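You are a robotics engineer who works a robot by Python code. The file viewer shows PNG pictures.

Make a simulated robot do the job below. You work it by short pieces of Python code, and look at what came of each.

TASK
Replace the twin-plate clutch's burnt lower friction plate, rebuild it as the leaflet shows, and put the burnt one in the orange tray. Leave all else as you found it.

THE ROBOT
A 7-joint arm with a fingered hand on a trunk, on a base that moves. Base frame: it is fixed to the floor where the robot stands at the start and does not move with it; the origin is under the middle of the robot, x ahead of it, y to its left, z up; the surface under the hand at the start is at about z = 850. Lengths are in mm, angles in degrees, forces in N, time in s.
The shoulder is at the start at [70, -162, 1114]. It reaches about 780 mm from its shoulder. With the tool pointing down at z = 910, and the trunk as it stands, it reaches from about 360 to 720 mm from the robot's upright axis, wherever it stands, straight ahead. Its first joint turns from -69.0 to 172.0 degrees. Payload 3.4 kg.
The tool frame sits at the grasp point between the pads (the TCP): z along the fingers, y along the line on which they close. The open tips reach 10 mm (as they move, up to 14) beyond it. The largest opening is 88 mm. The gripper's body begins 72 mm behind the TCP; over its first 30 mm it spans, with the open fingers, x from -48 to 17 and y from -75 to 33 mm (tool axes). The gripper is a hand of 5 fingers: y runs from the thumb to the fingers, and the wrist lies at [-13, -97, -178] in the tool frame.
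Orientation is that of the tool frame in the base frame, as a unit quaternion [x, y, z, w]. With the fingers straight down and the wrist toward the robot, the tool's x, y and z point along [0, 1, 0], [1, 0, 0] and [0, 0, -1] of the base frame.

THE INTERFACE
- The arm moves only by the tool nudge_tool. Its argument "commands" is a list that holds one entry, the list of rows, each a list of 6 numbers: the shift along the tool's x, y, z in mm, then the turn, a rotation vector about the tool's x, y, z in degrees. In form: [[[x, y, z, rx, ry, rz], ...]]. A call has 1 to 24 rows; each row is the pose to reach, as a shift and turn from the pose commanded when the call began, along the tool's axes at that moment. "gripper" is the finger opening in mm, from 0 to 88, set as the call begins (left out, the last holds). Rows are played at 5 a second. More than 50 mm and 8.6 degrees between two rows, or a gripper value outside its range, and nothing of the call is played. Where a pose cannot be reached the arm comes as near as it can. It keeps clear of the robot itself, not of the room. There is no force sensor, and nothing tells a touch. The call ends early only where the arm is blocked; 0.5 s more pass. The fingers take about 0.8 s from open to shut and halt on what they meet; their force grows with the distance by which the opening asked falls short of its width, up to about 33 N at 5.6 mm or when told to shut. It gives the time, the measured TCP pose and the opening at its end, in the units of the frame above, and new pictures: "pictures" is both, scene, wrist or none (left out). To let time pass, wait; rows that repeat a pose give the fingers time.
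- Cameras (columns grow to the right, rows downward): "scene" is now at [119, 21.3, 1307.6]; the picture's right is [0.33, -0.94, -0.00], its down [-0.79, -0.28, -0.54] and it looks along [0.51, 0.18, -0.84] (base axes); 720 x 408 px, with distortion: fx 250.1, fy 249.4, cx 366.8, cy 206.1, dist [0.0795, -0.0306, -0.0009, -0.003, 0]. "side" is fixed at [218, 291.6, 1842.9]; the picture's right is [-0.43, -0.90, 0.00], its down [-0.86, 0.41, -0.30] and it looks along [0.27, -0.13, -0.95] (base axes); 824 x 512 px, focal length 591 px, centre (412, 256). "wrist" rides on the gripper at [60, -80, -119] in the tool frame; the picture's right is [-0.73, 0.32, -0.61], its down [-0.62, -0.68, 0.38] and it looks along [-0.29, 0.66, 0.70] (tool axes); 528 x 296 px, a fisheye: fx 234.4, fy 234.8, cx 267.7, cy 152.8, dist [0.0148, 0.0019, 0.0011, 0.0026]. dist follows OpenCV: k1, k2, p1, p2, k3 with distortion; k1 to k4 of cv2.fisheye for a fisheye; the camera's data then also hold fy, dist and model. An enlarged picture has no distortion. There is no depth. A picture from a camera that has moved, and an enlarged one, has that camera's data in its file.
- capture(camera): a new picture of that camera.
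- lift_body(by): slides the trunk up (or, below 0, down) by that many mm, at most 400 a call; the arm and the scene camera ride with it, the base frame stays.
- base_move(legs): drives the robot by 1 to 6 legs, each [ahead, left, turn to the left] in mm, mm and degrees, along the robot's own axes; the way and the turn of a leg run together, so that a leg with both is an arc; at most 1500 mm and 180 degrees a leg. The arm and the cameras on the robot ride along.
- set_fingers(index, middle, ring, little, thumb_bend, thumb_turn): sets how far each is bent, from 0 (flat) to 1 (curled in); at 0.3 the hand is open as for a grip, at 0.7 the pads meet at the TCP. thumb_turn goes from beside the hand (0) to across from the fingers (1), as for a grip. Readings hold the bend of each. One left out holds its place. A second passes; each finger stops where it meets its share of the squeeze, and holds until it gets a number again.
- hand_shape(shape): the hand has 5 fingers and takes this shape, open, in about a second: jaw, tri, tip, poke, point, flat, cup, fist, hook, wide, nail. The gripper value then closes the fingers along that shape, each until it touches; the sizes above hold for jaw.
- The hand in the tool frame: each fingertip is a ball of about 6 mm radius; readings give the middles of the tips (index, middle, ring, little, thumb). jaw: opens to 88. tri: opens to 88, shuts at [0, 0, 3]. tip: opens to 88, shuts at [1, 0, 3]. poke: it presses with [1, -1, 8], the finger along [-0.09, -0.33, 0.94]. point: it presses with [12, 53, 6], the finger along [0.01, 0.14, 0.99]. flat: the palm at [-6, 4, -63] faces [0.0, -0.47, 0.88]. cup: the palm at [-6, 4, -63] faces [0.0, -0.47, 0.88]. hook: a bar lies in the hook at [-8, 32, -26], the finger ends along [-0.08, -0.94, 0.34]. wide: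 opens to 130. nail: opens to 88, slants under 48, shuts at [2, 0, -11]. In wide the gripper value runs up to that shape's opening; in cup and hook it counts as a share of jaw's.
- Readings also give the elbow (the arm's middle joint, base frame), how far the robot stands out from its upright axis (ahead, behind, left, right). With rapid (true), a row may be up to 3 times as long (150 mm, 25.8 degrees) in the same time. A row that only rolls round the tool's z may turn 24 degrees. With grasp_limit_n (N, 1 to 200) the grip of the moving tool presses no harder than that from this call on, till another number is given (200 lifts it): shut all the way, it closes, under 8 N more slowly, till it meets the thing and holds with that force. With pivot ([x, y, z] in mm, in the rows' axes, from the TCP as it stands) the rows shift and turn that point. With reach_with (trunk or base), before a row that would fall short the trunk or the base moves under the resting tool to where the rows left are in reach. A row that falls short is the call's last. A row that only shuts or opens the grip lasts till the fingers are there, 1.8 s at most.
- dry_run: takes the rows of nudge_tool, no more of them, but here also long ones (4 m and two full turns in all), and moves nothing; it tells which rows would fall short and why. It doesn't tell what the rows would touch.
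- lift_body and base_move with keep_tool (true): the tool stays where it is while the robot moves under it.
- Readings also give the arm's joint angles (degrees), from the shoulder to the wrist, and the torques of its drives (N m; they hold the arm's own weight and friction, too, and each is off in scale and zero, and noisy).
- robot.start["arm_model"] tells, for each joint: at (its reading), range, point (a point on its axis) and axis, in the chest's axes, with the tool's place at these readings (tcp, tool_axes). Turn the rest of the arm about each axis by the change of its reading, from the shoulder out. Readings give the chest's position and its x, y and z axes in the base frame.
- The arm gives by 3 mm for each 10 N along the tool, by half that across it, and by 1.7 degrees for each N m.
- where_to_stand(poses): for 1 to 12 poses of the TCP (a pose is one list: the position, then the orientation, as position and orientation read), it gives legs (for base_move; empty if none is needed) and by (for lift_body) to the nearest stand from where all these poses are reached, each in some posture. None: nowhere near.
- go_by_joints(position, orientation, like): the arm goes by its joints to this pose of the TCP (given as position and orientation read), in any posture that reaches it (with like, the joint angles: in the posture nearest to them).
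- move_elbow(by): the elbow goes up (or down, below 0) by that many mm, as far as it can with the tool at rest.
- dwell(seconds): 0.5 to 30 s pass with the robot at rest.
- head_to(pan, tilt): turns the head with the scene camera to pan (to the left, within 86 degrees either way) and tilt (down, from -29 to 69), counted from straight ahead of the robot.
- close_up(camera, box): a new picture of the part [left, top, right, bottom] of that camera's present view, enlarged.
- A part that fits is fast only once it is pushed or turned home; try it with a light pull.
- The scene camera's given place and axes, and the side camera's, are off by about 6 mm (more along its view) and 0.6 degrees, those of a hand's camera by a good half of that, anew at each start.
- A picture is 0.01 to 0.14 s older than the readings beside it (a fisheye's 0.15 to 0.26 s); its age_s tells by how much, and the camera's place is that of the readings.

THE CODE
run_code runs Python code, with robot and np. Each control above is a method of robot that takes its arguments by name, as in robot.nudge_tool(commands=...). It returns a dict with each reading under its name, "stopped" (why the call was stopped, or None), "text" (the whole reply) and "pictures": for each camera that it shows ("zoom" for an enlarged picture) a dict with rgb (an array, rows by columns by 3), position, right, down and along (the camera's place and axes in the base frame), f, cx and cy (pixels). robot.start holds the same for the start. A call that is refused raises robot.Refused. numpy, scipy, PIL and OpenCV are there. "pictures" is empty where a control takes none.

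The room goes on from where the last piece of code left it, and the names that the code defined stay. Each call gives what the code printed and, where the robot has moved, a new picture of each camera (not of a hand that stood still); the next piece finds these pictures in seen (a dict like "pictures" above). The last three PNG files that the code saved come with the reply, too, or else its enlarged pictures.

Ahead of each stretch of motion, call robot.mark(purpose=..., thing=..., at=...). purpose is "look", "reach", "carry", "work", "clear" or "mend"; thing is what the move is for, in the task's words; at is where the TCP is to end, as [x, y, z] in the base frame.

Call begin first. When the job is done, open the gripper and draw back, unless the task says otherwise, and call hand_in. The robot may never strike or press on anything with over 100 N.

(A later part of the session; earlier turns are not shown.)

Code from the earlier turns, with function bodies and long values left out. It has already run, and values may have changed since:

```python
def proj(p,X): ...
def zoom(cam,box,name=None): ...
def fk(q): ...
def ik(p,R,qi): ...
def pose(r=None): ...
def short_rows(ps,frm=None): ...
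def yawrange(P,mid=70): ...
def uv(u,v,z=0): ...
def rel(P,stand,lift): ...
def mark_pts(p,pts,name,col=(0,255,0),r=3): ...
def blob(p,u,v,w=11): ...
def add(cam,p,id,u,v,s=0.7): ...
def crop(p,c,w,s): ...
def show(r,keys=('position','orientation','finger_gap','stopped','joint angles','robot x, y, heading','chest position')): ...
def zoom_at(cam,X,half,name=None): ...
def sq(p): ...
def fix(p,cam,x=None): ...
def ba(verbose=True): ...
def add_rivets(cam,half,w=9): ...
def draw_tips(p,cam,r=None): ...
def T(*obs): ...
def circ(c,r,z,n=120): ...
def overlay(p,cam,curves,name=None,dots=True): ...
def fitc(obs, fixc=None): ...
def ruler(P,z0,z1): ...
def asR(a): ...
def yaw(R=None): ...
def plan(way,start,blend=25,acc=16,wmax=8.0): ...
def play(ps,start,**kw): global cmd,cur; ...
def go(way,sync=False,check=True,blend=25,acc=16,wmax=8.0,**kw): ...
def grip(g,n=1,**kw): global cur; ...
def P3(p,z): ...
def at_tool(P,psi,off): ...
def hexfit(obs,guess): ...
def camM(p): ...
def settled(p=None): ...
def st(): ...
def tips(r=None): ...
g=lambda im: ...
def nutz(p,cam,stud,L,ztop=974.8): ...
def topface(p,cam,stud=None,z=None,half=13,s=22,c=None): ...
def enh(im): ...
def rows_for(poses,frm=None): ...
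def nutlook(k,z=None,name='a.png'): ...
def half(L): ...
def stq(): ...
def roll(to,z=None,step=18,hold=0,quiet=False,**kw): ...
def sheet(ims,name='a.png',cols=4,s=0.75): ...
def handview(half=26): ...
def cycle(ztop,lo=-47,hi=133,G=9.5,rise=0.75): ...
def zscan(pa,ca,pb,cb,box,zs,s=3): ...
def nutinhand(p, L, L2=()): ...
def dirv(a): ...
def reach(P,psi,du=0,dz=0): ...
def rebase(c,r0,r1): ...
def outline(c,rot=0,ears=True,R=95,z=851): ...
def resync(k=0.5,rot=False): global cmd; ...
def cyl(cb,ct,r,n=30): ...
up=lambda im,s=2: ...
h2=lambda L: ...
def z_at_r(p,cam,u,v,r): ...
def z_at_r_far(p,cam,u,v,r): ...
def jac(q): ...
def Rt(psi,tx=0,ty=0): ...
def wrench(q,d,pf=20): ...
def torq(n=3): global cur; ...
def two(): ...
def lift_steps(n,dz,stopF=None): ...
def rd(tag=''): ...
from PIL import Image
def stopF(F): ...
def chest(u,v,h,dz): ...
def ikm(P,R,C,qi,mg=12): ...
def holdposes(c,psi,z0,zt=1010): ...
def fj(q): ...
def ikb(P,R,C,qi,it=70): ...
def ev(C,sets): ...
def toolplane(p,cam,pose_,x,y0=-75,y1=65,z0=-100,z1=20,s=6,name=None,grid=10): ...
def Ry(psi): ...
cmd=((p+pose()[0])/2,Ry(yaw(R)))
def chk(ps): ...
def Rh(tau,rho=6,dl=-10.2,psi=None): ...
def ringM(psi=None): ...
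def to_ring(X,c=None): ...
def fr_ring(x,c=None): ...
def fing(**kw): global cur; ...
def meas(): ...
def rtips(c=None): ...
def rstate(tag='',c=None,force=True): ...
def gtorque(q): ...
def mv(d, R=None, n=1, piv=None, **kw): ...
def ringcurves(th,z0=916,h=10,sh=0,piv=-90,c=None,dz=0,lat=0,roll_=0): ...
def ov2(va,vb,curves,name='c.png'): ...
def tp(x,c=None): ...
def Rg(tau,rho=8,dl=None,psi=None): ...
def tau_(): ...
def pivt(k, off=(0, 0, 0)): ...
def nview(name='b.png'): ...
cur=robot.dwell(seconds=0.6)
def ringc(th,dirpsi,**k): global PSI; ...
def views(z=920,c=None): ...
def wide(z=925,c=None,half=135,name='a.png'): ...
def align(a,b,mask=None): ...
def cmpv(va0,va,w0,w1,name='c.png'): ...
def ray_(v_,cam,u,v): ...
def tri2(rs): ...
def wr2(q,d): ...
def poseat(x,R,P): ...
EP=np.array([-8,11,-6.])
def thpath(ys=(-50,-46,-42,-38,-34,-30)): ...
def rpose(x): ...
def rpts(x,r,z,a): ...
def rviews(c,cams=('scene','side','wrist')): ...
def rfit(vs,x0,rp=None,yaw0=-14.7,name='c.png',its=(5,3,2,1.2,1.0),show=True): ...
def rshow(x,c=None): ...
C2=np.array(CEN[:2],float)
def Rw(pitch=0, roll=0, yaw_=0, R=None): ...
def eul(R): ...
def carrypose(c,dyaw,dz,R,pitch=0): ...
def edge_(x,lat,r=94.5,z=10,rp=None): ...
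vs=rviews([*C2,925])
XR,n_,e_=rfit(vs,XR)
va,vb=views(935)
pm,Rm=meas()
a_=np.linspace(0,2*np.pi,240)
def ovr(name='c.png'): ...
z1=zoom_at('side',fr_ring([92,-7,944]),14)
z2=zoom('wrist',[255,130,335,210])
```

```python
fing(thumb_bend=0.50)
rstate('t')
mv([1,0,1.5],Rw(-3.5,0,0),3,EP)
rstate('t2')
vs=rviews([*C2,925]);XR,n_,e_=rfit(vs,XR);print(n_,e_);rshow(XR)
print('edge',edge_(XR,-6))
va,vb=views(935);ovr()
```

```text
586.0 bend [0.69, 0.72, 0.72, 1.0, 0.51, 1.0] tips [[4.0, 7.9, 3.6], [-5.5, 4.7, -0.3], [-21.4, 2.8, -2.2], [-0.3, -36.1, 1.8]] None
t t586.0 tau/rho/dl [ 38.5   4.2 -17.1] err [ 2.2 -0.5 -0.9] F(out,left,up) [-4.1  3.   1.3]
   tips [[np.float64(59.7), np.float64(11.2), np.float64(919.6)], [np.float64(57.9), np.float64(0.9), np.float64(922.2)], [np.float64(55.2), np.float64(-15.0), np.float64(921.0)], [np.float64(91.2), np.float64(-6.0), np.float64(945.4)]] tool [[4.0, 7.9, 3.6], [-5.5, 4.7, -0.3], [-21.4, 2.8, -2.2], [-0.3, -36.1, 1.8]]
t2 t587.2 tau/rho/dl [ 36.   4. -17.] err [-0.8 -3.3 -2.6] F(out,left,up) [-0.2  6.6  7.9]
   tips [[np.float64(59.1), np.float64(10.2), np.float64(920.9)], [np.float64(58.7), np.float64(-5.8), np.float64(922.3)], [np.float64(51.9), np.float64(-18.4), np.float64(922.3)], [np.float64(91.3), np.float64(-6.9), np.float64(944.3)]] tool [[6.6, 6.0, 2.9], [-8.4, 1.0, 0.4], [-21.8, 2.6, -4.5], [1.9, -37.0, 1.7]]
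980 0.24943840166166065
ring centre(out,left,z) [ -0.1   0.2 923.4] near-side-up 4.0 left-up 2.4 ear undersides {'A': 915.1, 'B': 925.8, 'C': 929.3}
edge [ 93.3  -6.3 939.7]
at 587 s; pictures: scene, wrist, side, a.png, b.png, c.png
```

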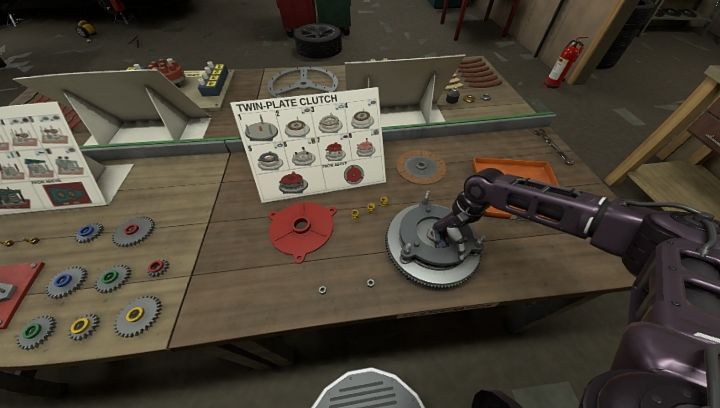

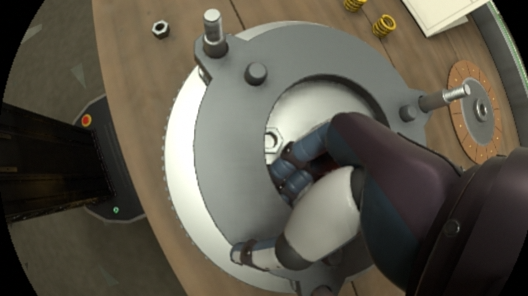

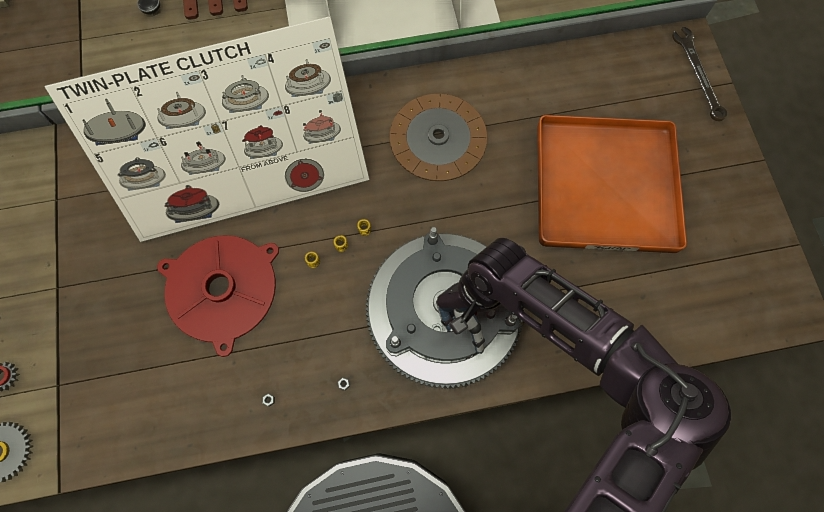

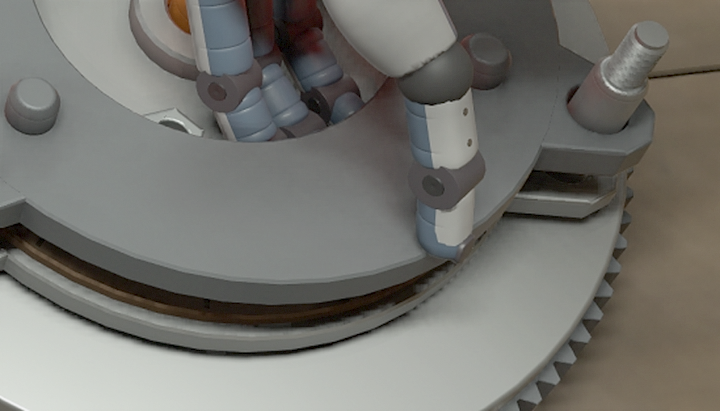

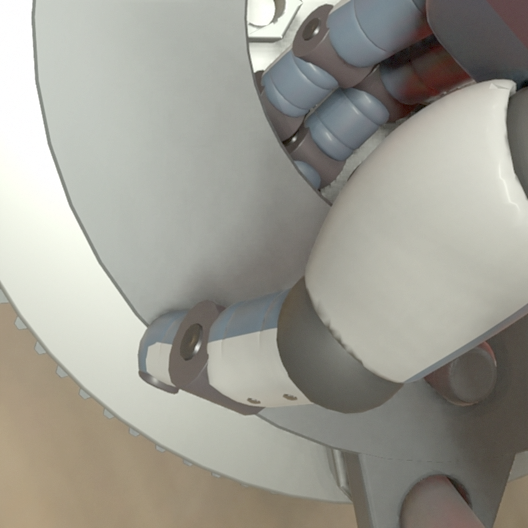

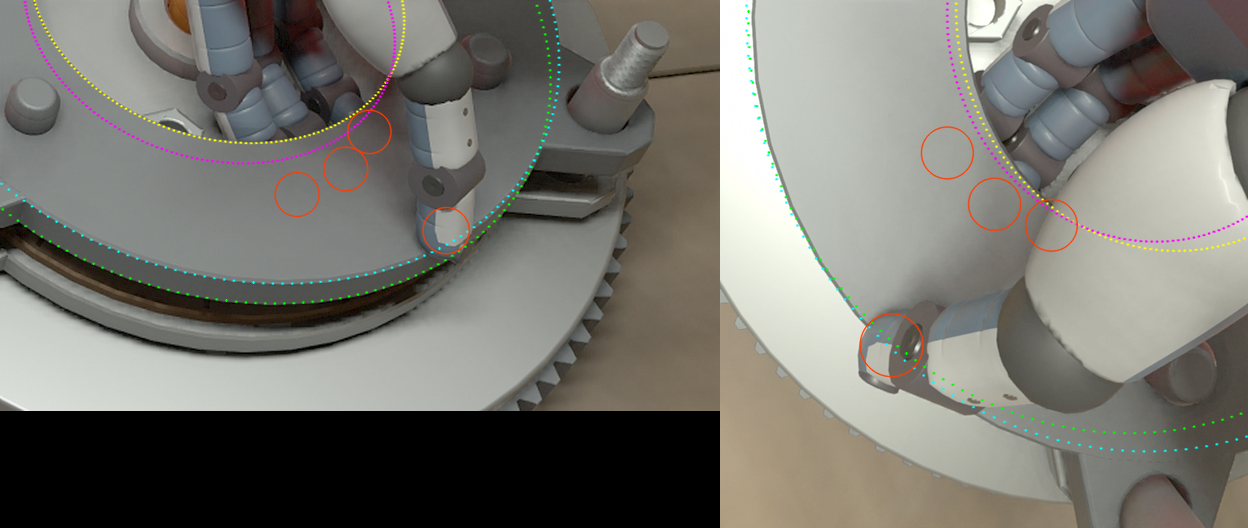

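```python
robot.mark(purpose='carry',thing='pressure ring',at=[float(x) for x in cmd[0]+[0,0,10]])
fing(index=0.75,middle=0.765,ring=0.78,thumb_bend=0.55)
rstate('t3')
mv([1,-2,2.5],Rw(-4,0,0),3,EP)
rstate('t4')
vs=rviews([*C2,925]);XR,n_,e_=rfit(vs,XR);print(n_,e_);rshow(XR)
print('edge',edge_(XR,-6))
va,vb=views(935);ovr()
```

```text
588.1 bend [0.7, 0.72, 0.72, 1.0, 0.5, 0.99] tips [[4.4, 6.8, 2.9], [-9.2, 1.6, -0.4], [-25.2, 1.7, -4.2], [1.2, -36.3, 1.8]] None
t3 t588.1 tau/rho/dl [ 35.5   4.1 -17.3] err [ 0.6 -1.8 -1.8] F(out,left,up) [-3.9  4.   4.9]
   tips [[np.float64(59.5), np.float64(9.8), np.float64(920.8)], [np.float64(59.0), np.float64(-4.9), np.float64(923.2)], [np.float64(53.5), np.float64(-20.4), np.float64(922.5)], [np.float64(92.3), np.float64(-6.1), np.float64(944.1)]] tool [[4.4, 6.8, 2.9], [-9.2, 1.6, -0.4], [-25.2, 1.7, -4.2], [1.2, -36.3, 1.8]]
t4 t589.2 tau/rho/dl [ 31.8   4.4 -17.6] err [-0.6  0.7 -3.7] F(out,left,up) [-3.9 -0.8 13.7]
   tips [[np.float64(58.3), np.float64(9.8), np.float64(920.7)], [np.float64(57.7), np.float64(-4.3), np.float64(922.6)], [np.float64(53.2), np.float64(-18.0), np.float64(923.7)], [np.float64(95.1), np.float64(-4.8), np.float64(943.3)]] tool [[3.7, 7.4, 2.4], [-9.4, 2.7, -0.6], [-23.2, 1.7, -5.0], [2.9, -38.2, 1.5]]
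1010 0.20287333172196984
ring centre(out,left,z) [  0.2  -0.  924. ] near-side-up 4.8 left-up 0.7 ear undersides {'A': 915.0, 'B': 929.6, 'C': 927.3}
edge [ 93.3  -6.2 941.8]
at 589 s; pictures: scene, wrist, side, a.png, b.png, c.png
```

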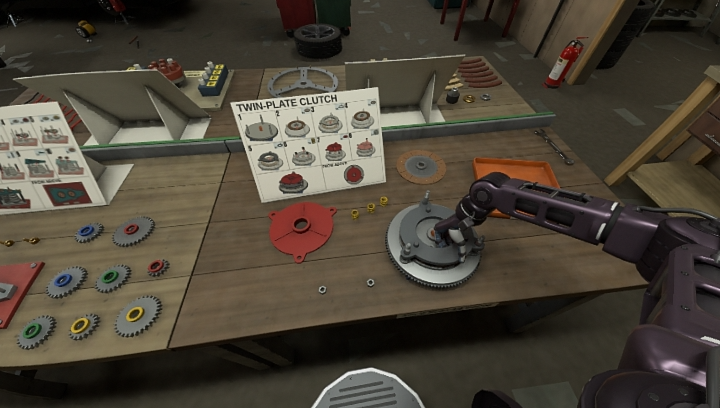

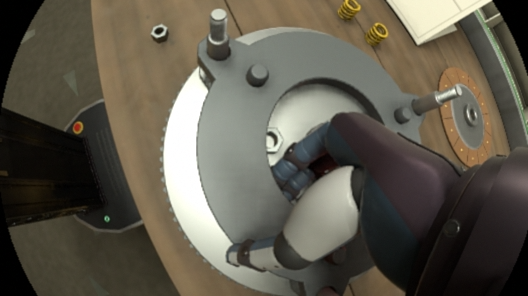

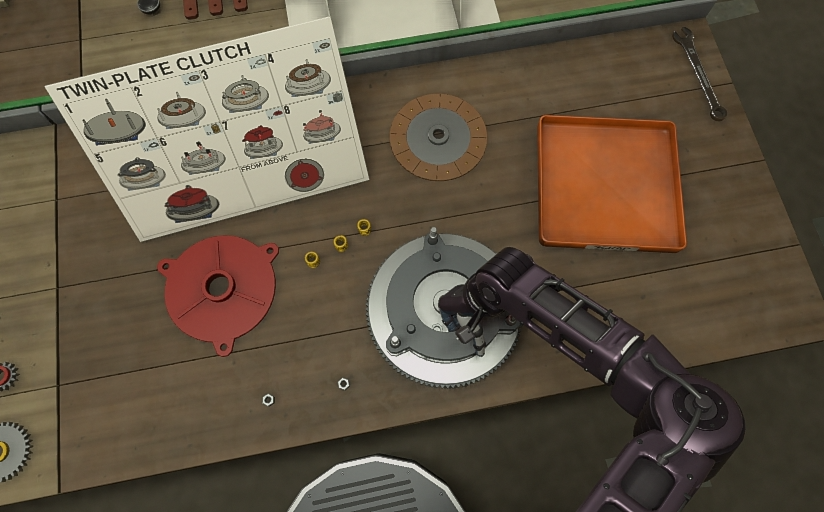

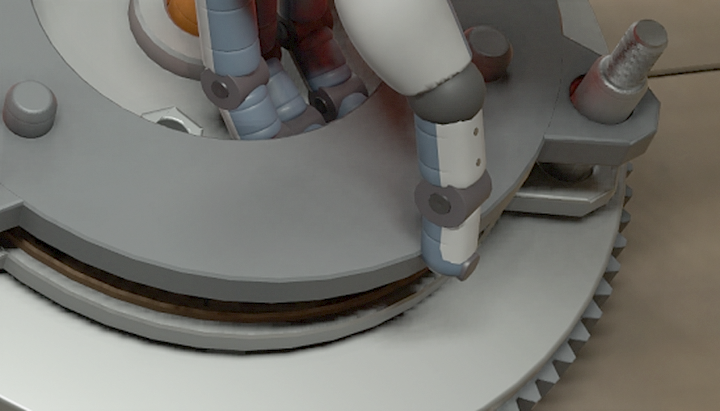

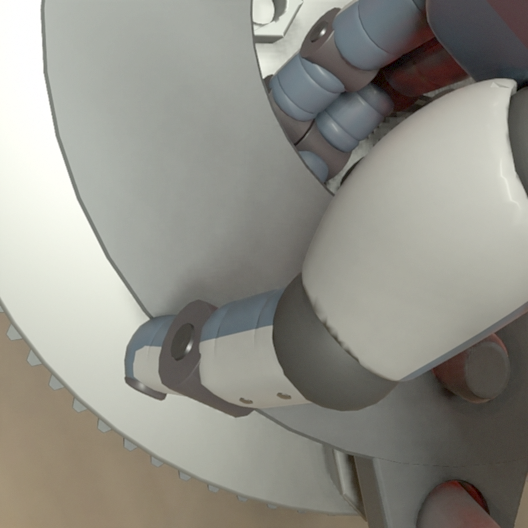

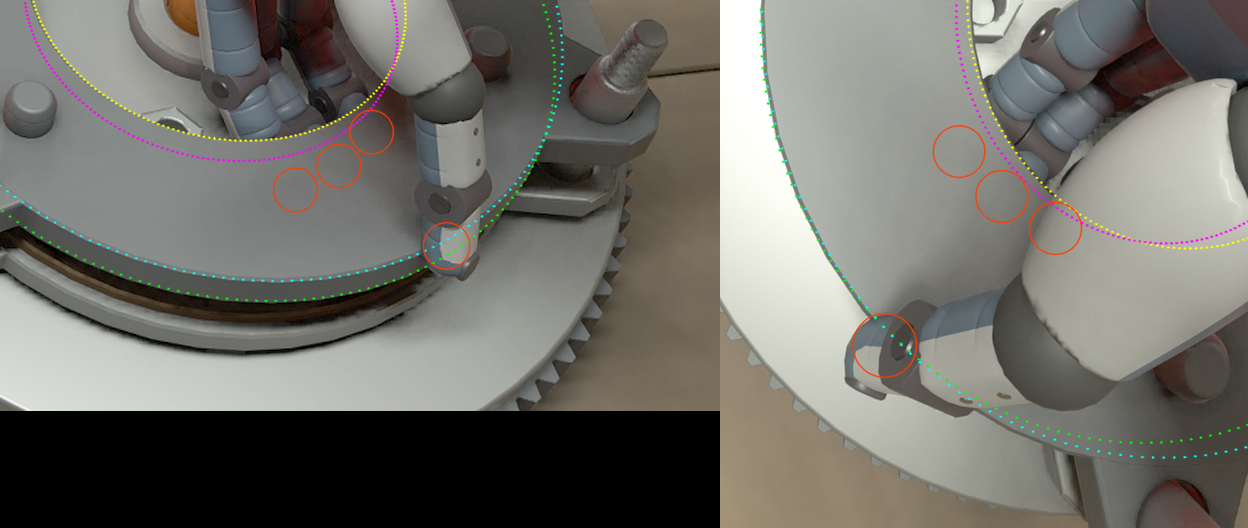

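```python
robot.mark(purpose='mend',thing='pressure ring',at=[float(x) for x in cmd[0]+[0,0,-4]])
fing(index=0.718,middle=0.725,ring=0.74,thumb_bend=0.48)
mv([-1.5,0,-3],Rw(7.5,0,0),5,EP)
rstate('v1')
fing(thumb_bend=0.555)
rstate('v2')
vs=rviews([*C2,925]);XR,n_,e_=rfit(vs,XR);print(n_,e_);rshow(XR)
print('edge',edge_(XR,-6))
va,vb=views(935);ovr()
```

```text
590.6 bend [0.64, 0.72, 0.72, 1.0, 0.46, 0.98] tips [[8.4, 8.9, 4.9], [-11.7, 5.1, 0.2], [-21.5, 2.2, -4.6], [2.7, -40.8, 1.4]] None
v1 t592.1 tau/rho/dl [ 38.    4.6 -16.5] err [-0.2 -1.1  0.4] F(out,left,up) [-1.8  4.3  2.9]
   tips [[np.float64(57.6), np.float64(13.9), np.float64(921.7)], [np.float64(58.1), np.float64(-4.9), np.float64(923.9)], [np.float64(52.5), np.float64(-17.8), np.float64(924.6)], [np.float64(88.6), np.float64(-10.9), np.float64(945.8)]] tool [[8.6, 10.0, 4.7], [-8.7, 3.0, 1.8], [-21.9, 3.3, -3.2], [-3.9, -34.7, 2.9]]
593.3 bend [0.61, 0.72, 0.72, 1.0, 0.51, 1.0] tips [[8.6, 10.0, 4.7], [-9.1, 2.5, 0.4], [-22.2, 1.7, -3.2], [-4.8, -36.6, 1.7]] None
v2 t593.3 tau/rho/dl [ 37.9   4.5 -16.8] err [-1.7 -0.9  0.8] F(out,left,up) [-0.5  2.9  3.6]
   tips [[np.float64(56.0), np.float64(13.8), np.float64(921.4)], [np.float64(55.9), np.float64(-5.6), np.float64(924.8)], [np.float64(52.0), np.float64(-18.6), np.float64(925.0)], [np.float64(87.6), np.float64(-12.7), np.float64(947.1)]] tool [[8.6, 10.0, 4.7], [-9.1, 2.5, 0.4], [-22.2, 1.7, -3.2], [-4.8, -36.6, 1.7]]
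1039 0.25709772427807254
ring centre(out,left,z) [  0.    0.5 925.3] near-side-up 4.5 left-up 2.0 ear undersides {'A': 916.2, 'B': 928.9, 'C': 930.7}
edge [ 93.2  -5.9 942.5]
at 593 s; pictures: scene, wrist, side, a.png, b.png, c.png
```

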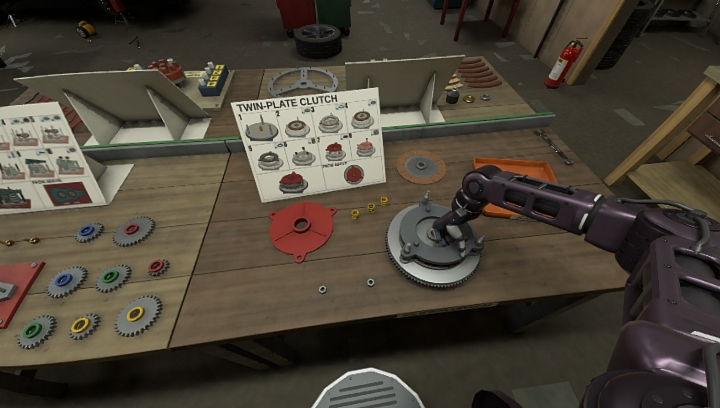

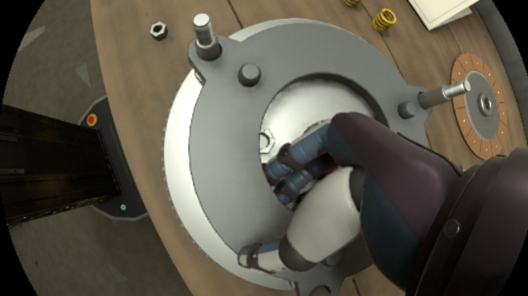

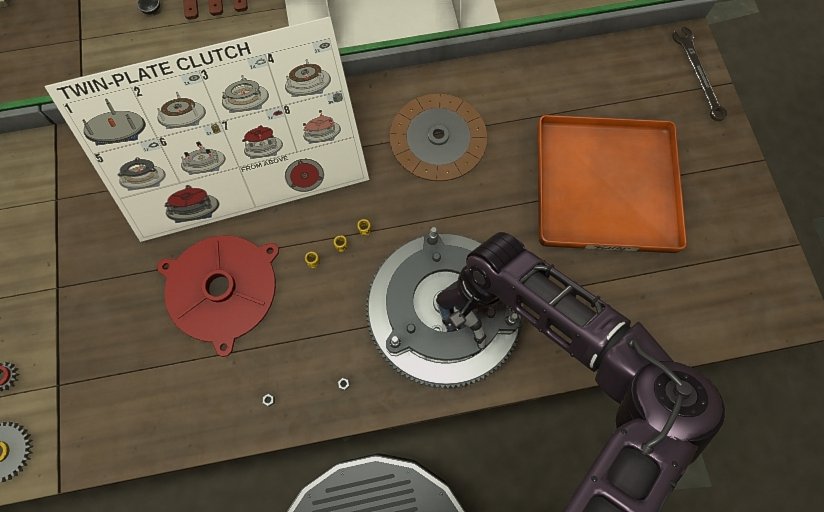

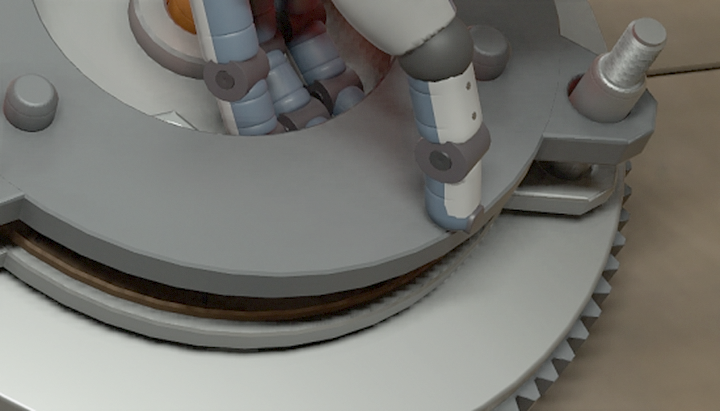

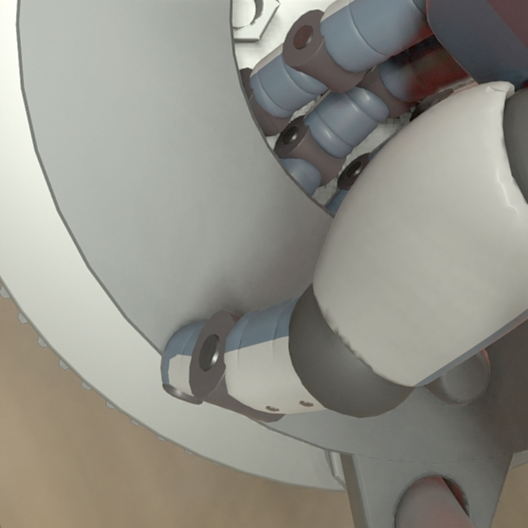

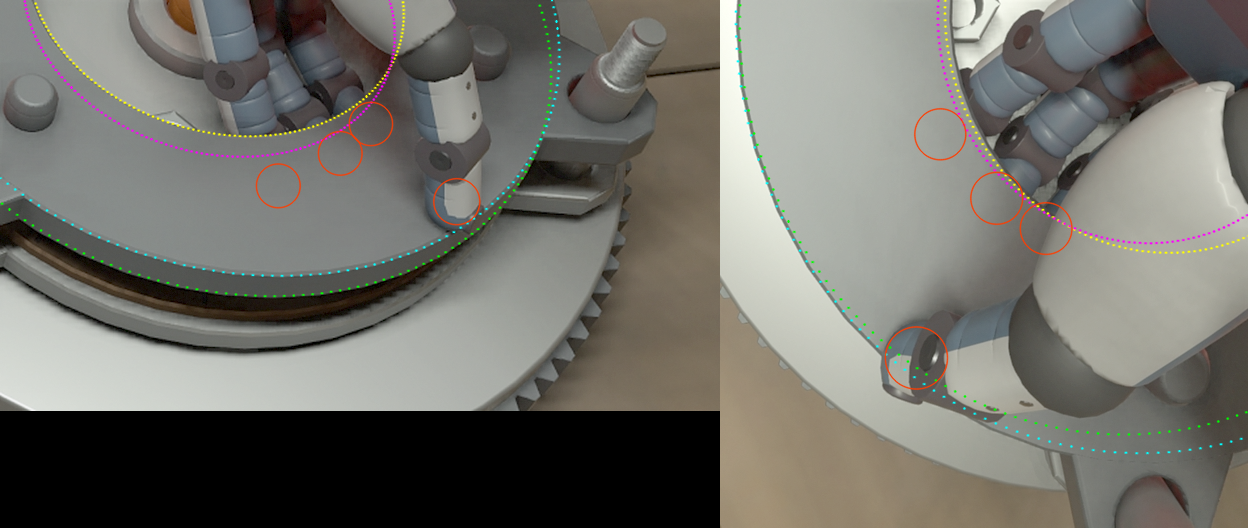

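```python
fing(index=0.73,middle=0.725,ring=0.74,thumb_bend=0.39)
rstate('w1')
vs=rviews([*C2,925]);XR,n_,e_=rfit(vs,XR);print(n_,e_);rshow(XR)
print('edge',edge_(XR,-6));print(to_ring(thpath()).round(1))
va,vb=views(935);ovr()
```

```text
594.5 bend [0.68, 0.72, 0.73, 1.0, 0.37, 1.0] tips [[3.6, 9.2, 3.2], [-9.8, 1.7, 0.3], [-22.1, 1.6, -4.4], [-7.0, -45.1, 1.0]] None
w1 t594.5 tau/rho/dl [ 36.9   4.7 -18. ] err [-0.3  0.8  0.6] F(out,left,up) [-2.2 -1.8  4.1]
   tips [[np.float64(56.2), np.float64(10.6), np.float64(921.9)], [np.float64(57.6), np.float64(-4.7), np.float64(925.0)], [np.float64(52.4), np.float64(-16.8), np.float64(925.7)], [np.float64(94.8), np.float64(-16.4), np.float64(950.9)]] tool [[3.6, 9.2, 3.2], [-9.8, 1.7, 0.3], [-22.1, 1.6, -4.4], [-7.0, -45.1, 1.0]]
1027 0.22631549408789578
ring centre(out,left,z) [  0.3   0.9 925.7] near-side-up 5.3 left-up 1.5 ear undersides {'A': 915.5, 'B': 931.0, 'C': 930.7}
edge [ 93.3  -5.5 944.3]
[[ 99.6 -13.2 954.9]
 [ 97.1 -11.8 951.9]
 [ 94.5 -10.5 949. ]
 [ 91.7  -9.3 946.4]
 [ 88.9  -8.  943.9]
 [ 86.1  -6.7 941.3]]
at 595 s; pictures: scene, wrist, side, a.png, b.png, c.png
```

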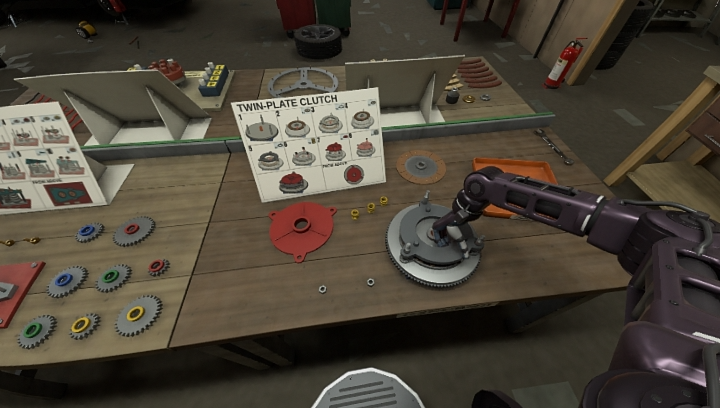

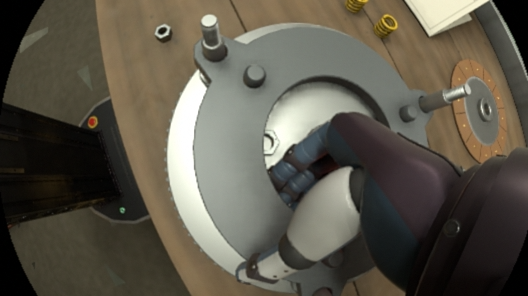

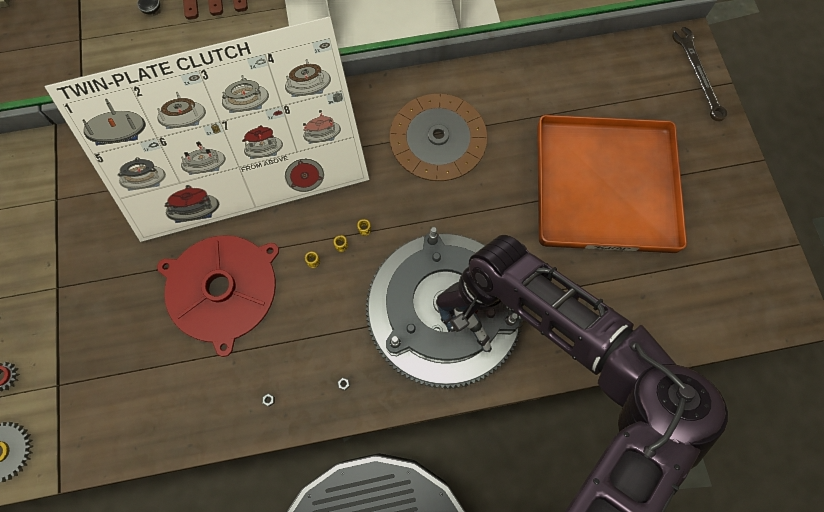

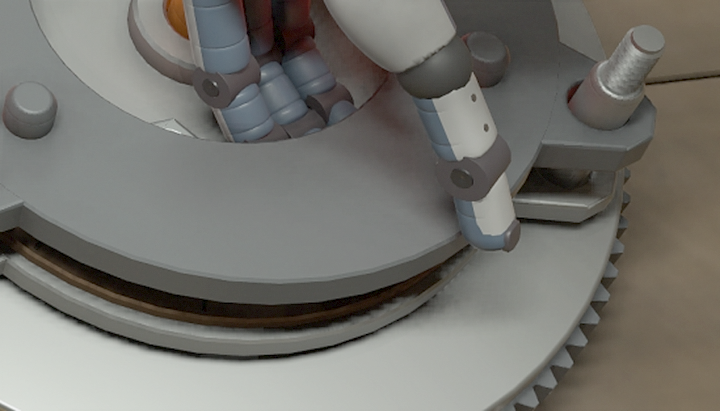

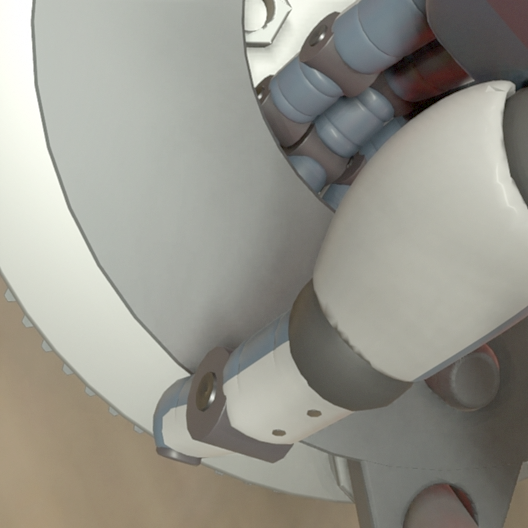

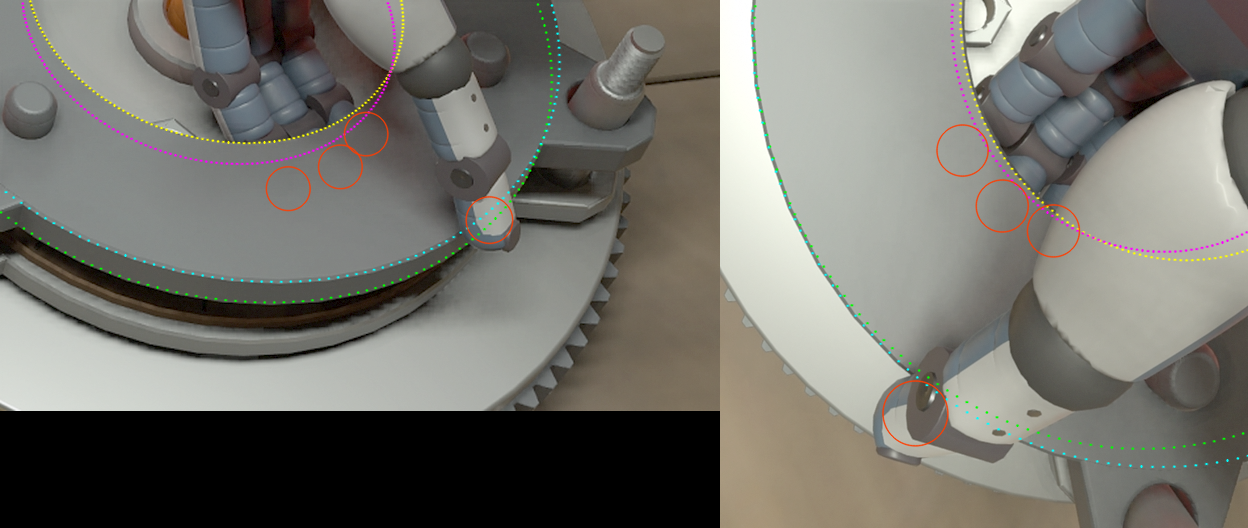

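```python
fing(thumb_bend=0.41,thumb_turn=0.985)
rstate('w2')
```

```text
595.7 bend [0.71, 0.72, 0.73, 1.0, 0.46, 0.98] tips [[0.6, 8.6, 0.7], [-8.9, 1.6, 0.4], [-21.6, -0.3, -4.3], [1.7, -39.6, 2.8]] None
w2 t595.7 tau/rho/dl [ 37.7   4.4 -17.9] err [ 2.2  1.6 -0.2] F(out,left,up) [-4.7 -1.   4. ]
   tips [[np.float64(57.2), np.float64(8.1), np.float64(922.5)], [np.float64(60.5), np.float64(-3.1), np.float64(924.3)], [np.float64(56.5), np.float64(-16.0), np.float64(926.0)], [np.float64(95.7), np.float64(-5.5), np.float64(948.2)]] tool [[0.6, 8.6, 0.7], [-8.9, 1.6, 0.4], [-21.6, -0.3, -4.3], [1.7, -39.6, 2.8]]
at 596 s; pictures: scene, wrist, side
```

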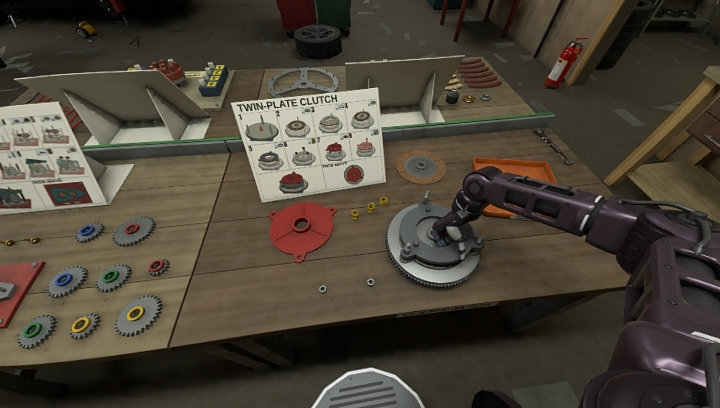

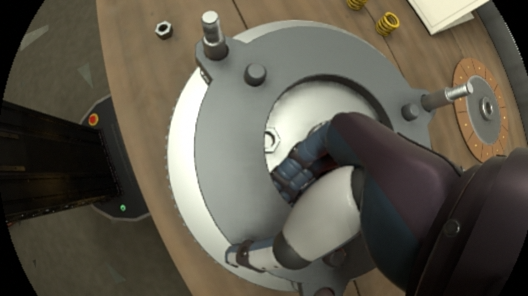

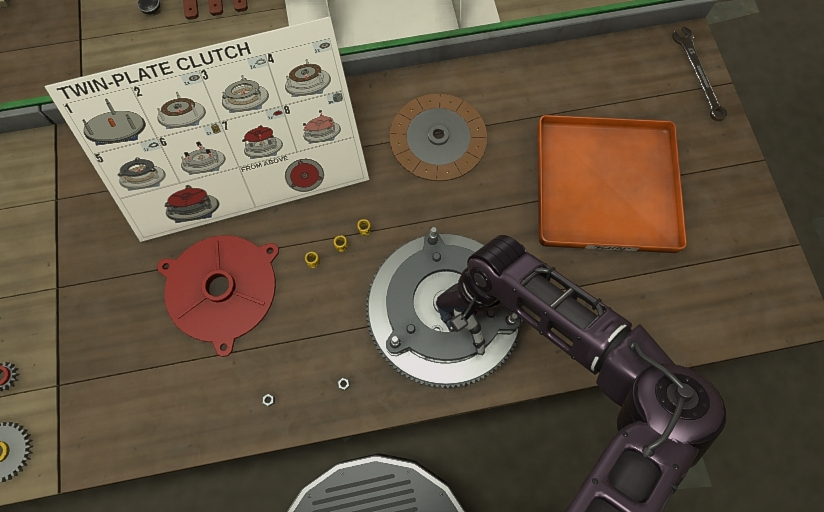

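```python
fing(thumb_bend=0.545,thumb_turn=0.99)
rstate('w3')
vs=rviews([*C2,925]);XR,n_,e_=rfit(vs,XR);print(n_,e_);rshow(XR)
print('edge',edge_(XR,-6))
va,vb=views(935);ovr()
```

```text
596.7 bend [0.71, 0.72, 0.72, 1.0, 0.52, 1.0] tips [[1.4, 10.3, -0.9], [-8.2, 3.6, 0.6], [-21.9, 3.0, -3.7], [0.3, -33.7, 2.2]] None
w3 t596.7 tau/rho/dl [ 38.7   4.5 -17.4] err [ 1.3  0.1 -1.5] F(out,left,up) [-5.6 -0.7  7.6]
   tips [[np.float64(54.2), np.float64(7.6), np.float64(921.5)], [np.float64(58.5), np.float64(-3.4), np.float64(921.9)], [np.float64(53.7), np.float64(-16.9), np.float64(922.2)], [np.float64(89.4), np.float64(-6.3), np.float64(944.3)]] tool [[1.4, 10.3, -0.9], [-8.2, 3.6, 0.6], [-21.9, 3.0, -3.7], [0.3, -33.7, 2.2]]
1020 0.2500371302174128
ring centre(out,left,z) [ -0.1  -0.  923.2] near-side-up 3.8 left-up 1.6 ear undersides {'A': 915.7, 'B': 926.3, 'C': 927.7}
edge [ 93.3  -6.4 939.3]
at 597 s; pictures: scene, wrist, side, a.png, b.png, c.png
```

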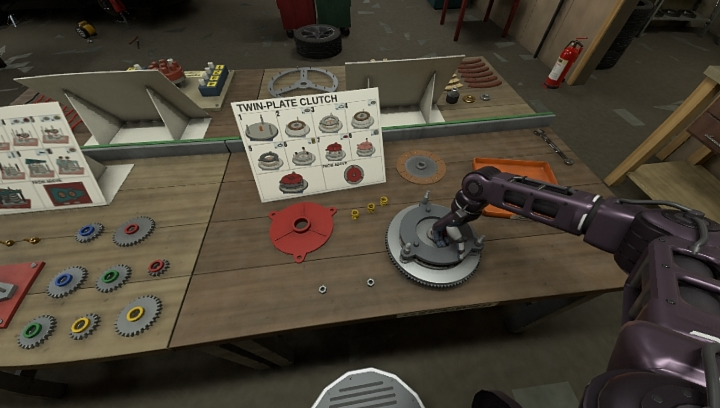

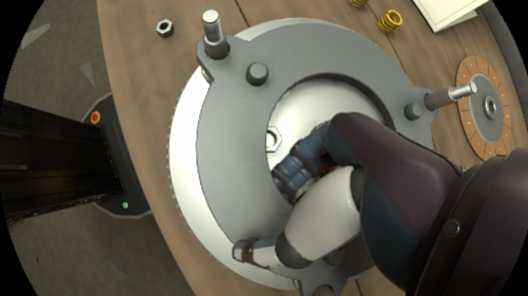

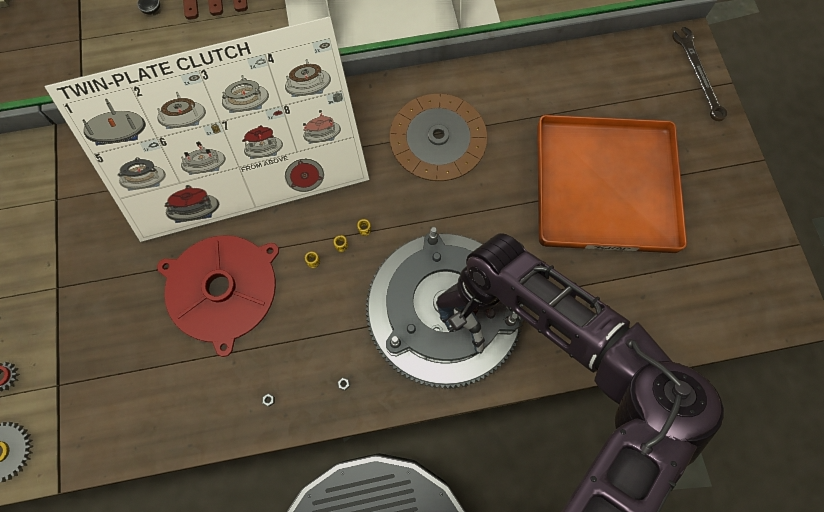

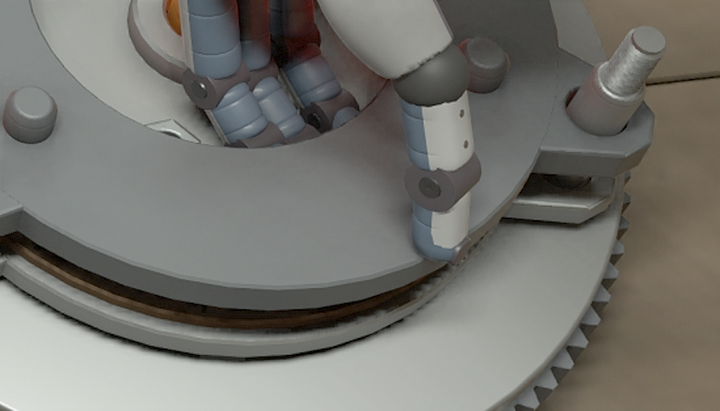

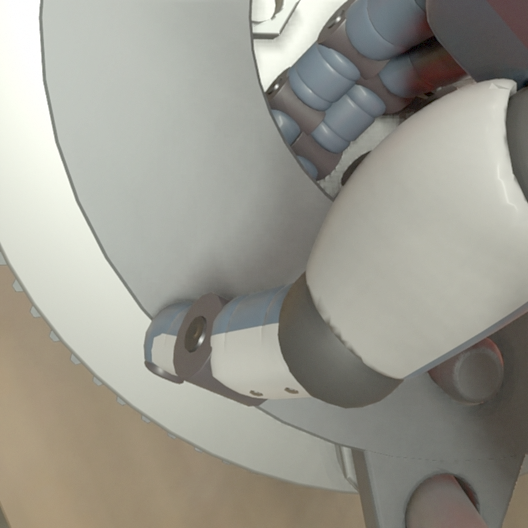

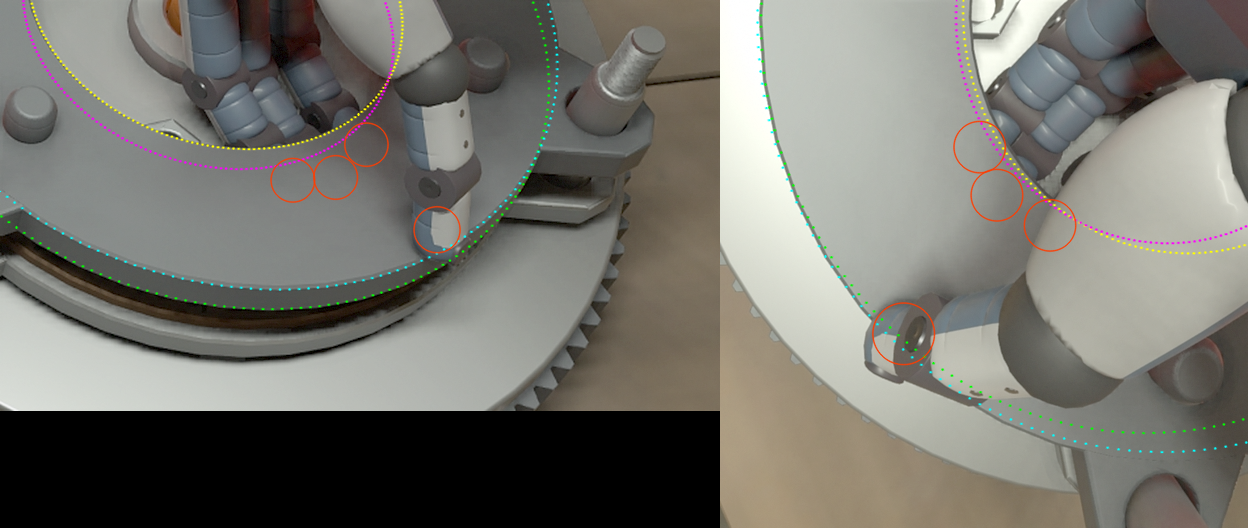

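```python
robot.mark(purpose='carry',thing='pressure ring',at=[float(x) for x in cmd[0]+[0,0,10]])
def hold(i,m,r,t,u=0.995): fing(index=i,middle=m,ring=r,little=1.0,thumb_bend=t,thumb_turn=u)
hold(.745,.745,.76,.61)
rstate('x1')
vs=rviews([*C2,925]);XR,n_,e_=rfit(vs,XR);print(n_,e_);rshow(XR)
print('edge',edge_(XR,-6))
va,vb=views(935);ovr()
```

```text
597.6 bend [0.67, 0.72, 0.72, 1.0, 0.45, 1.0] tips [[6.2, 8.7, 2.6], [-10.3, 0.7, 0.7], [-23.9, 3.0, -3.8], [-0.9, -34.1, 4.1]] None
x1 t597.6 tau/rho/dl [ 39.2   4.5 -17.2] err [ 1.6  0.8 -0.9] F(out,left,up) [-4.7 -0.9  5.6]
   tips [[np.float64(58.8), np.float64(12.7), np.float64(921.5)], [np.float64(60.7), np.float64(-5.5), np.float64(923.6)], [np.float64(53.6), np.float64(-18.1), np.float64(922.4)], [np.float64(90.8), np.float64(-6.5), np.float64(943.7)]] tool [[6.2, 8.7, 2.6], [-10.3, 0.7, 0.7], [-23.9, 3.0, -3.8], [-0.9, -34.1, 4.1]]
984 0.21779260842512044
ring centre(out,left,z) [  0.4   0.7 924.7] near-side-up 5.1 left-up 1.0 ear undersides {'A': 915.2, 'B': 930.2, 'C': 928.6}
edge [ 93.5  -5.5 942.9]
at 598 s; pictures: scene, wrist, side, a.png, b.png, c.png
```

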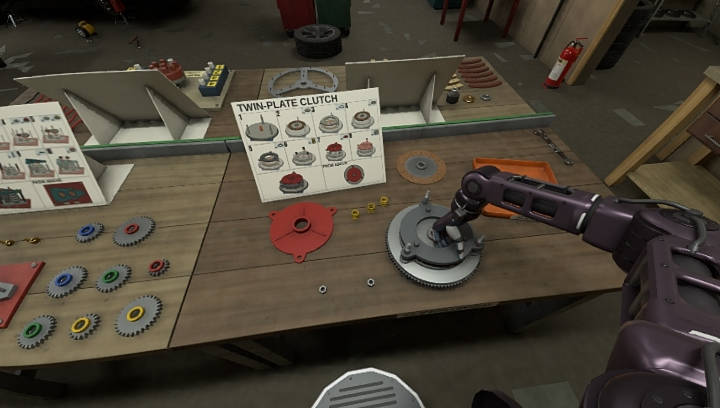

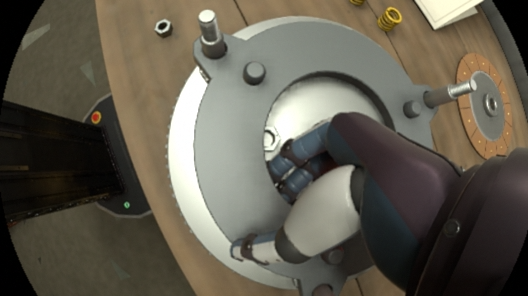

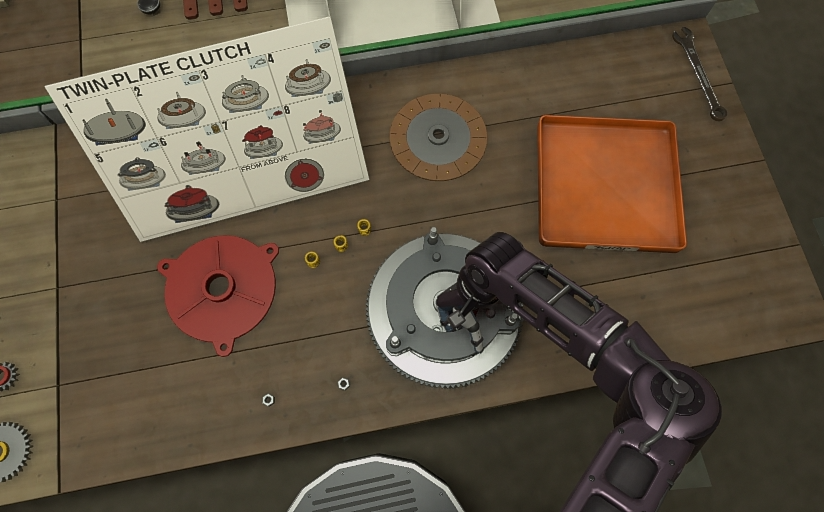

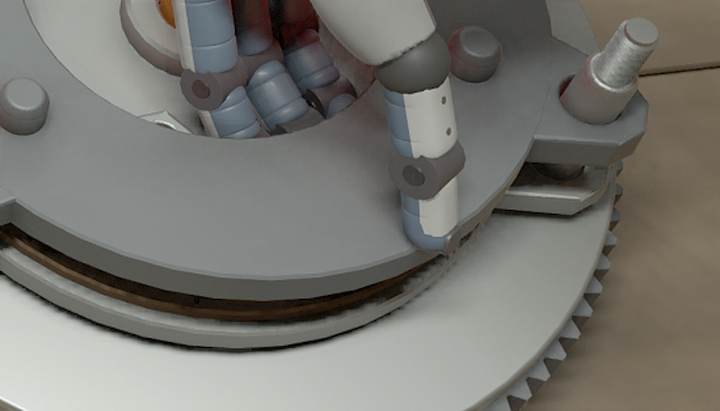

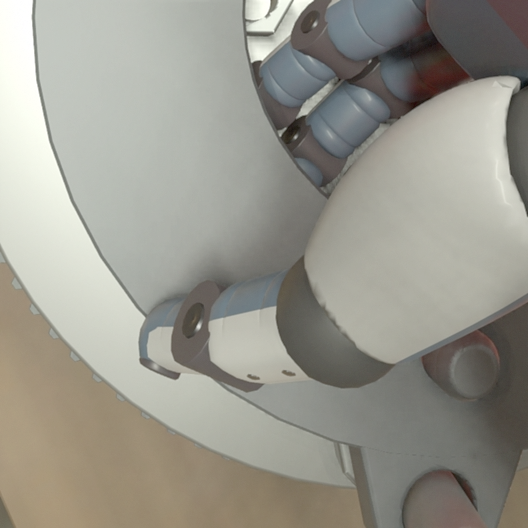

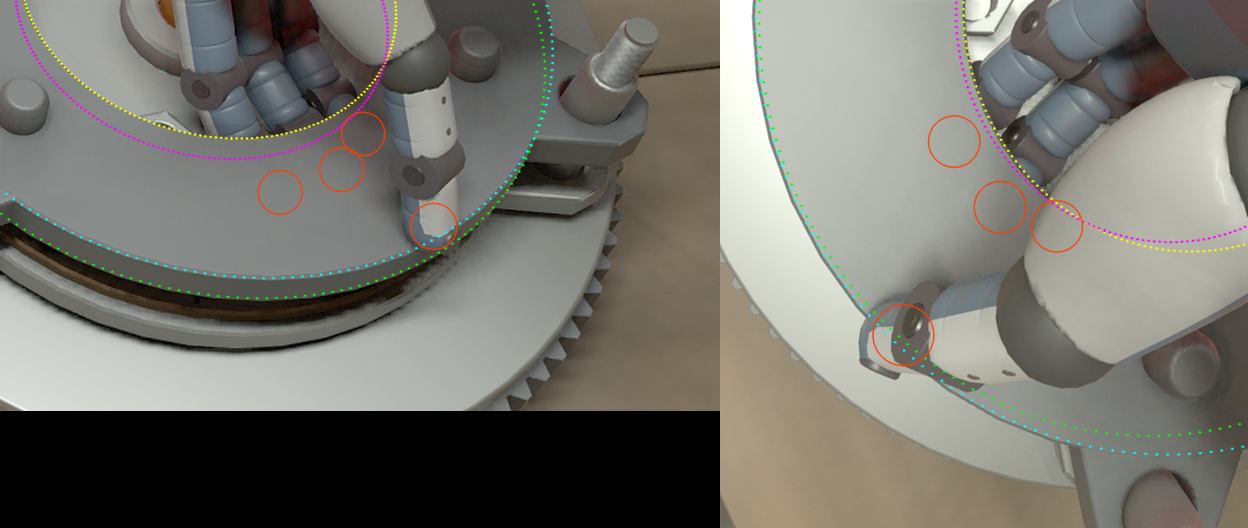

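```python
mv([0.5,0,0.5],Rw(3.5,0,0),3,np.array([-9,5,-2.]))
rstate('x2')
vs=rviews([*C2,925]);XR,n_,e_=rfit(vs,XR);print(n_,e_);rshow(XR)
print('edge',edge_(XR,-6))
va,vb=views(935);ovr()
```

```text
x2 t598.6 tau/rho/dl [ 41.8   4.9 -16.9] err [ 1.6 -1.1 -1.6] F(out,left,up) [-4.5  1.9  6.4]
   tips [[np.float64(59.1), np.float64(12.9), np.float64(920.1)], [np.float64(59.8), np.float64(-5.1), np.float64(923.1)], [np.float64(54.3), np.float64(-18.4), np.float64(923.1)], [np.float64(89.3), np.float64(-6.1), np.float64(944.4)]] tool [[7.8, 10.3, 3.7], [-8.5, 2.8, 0.4], [-22.1, 2.9, -4.3], [0.8, -32.2, 4.1]]
1004 0.25408956998807614
ring centre(out,left,z) [  0.   -0.1 923.1] near-side-up 5.1 left-up 0.7 ear undersides {'A': 913.8, 'B': 929.1, 'C': 926.5}
edge [ 93.1  -6.3 941.4]
at 599 s; pictures: scene, wrist, side, a.png, b.png, c.png
```

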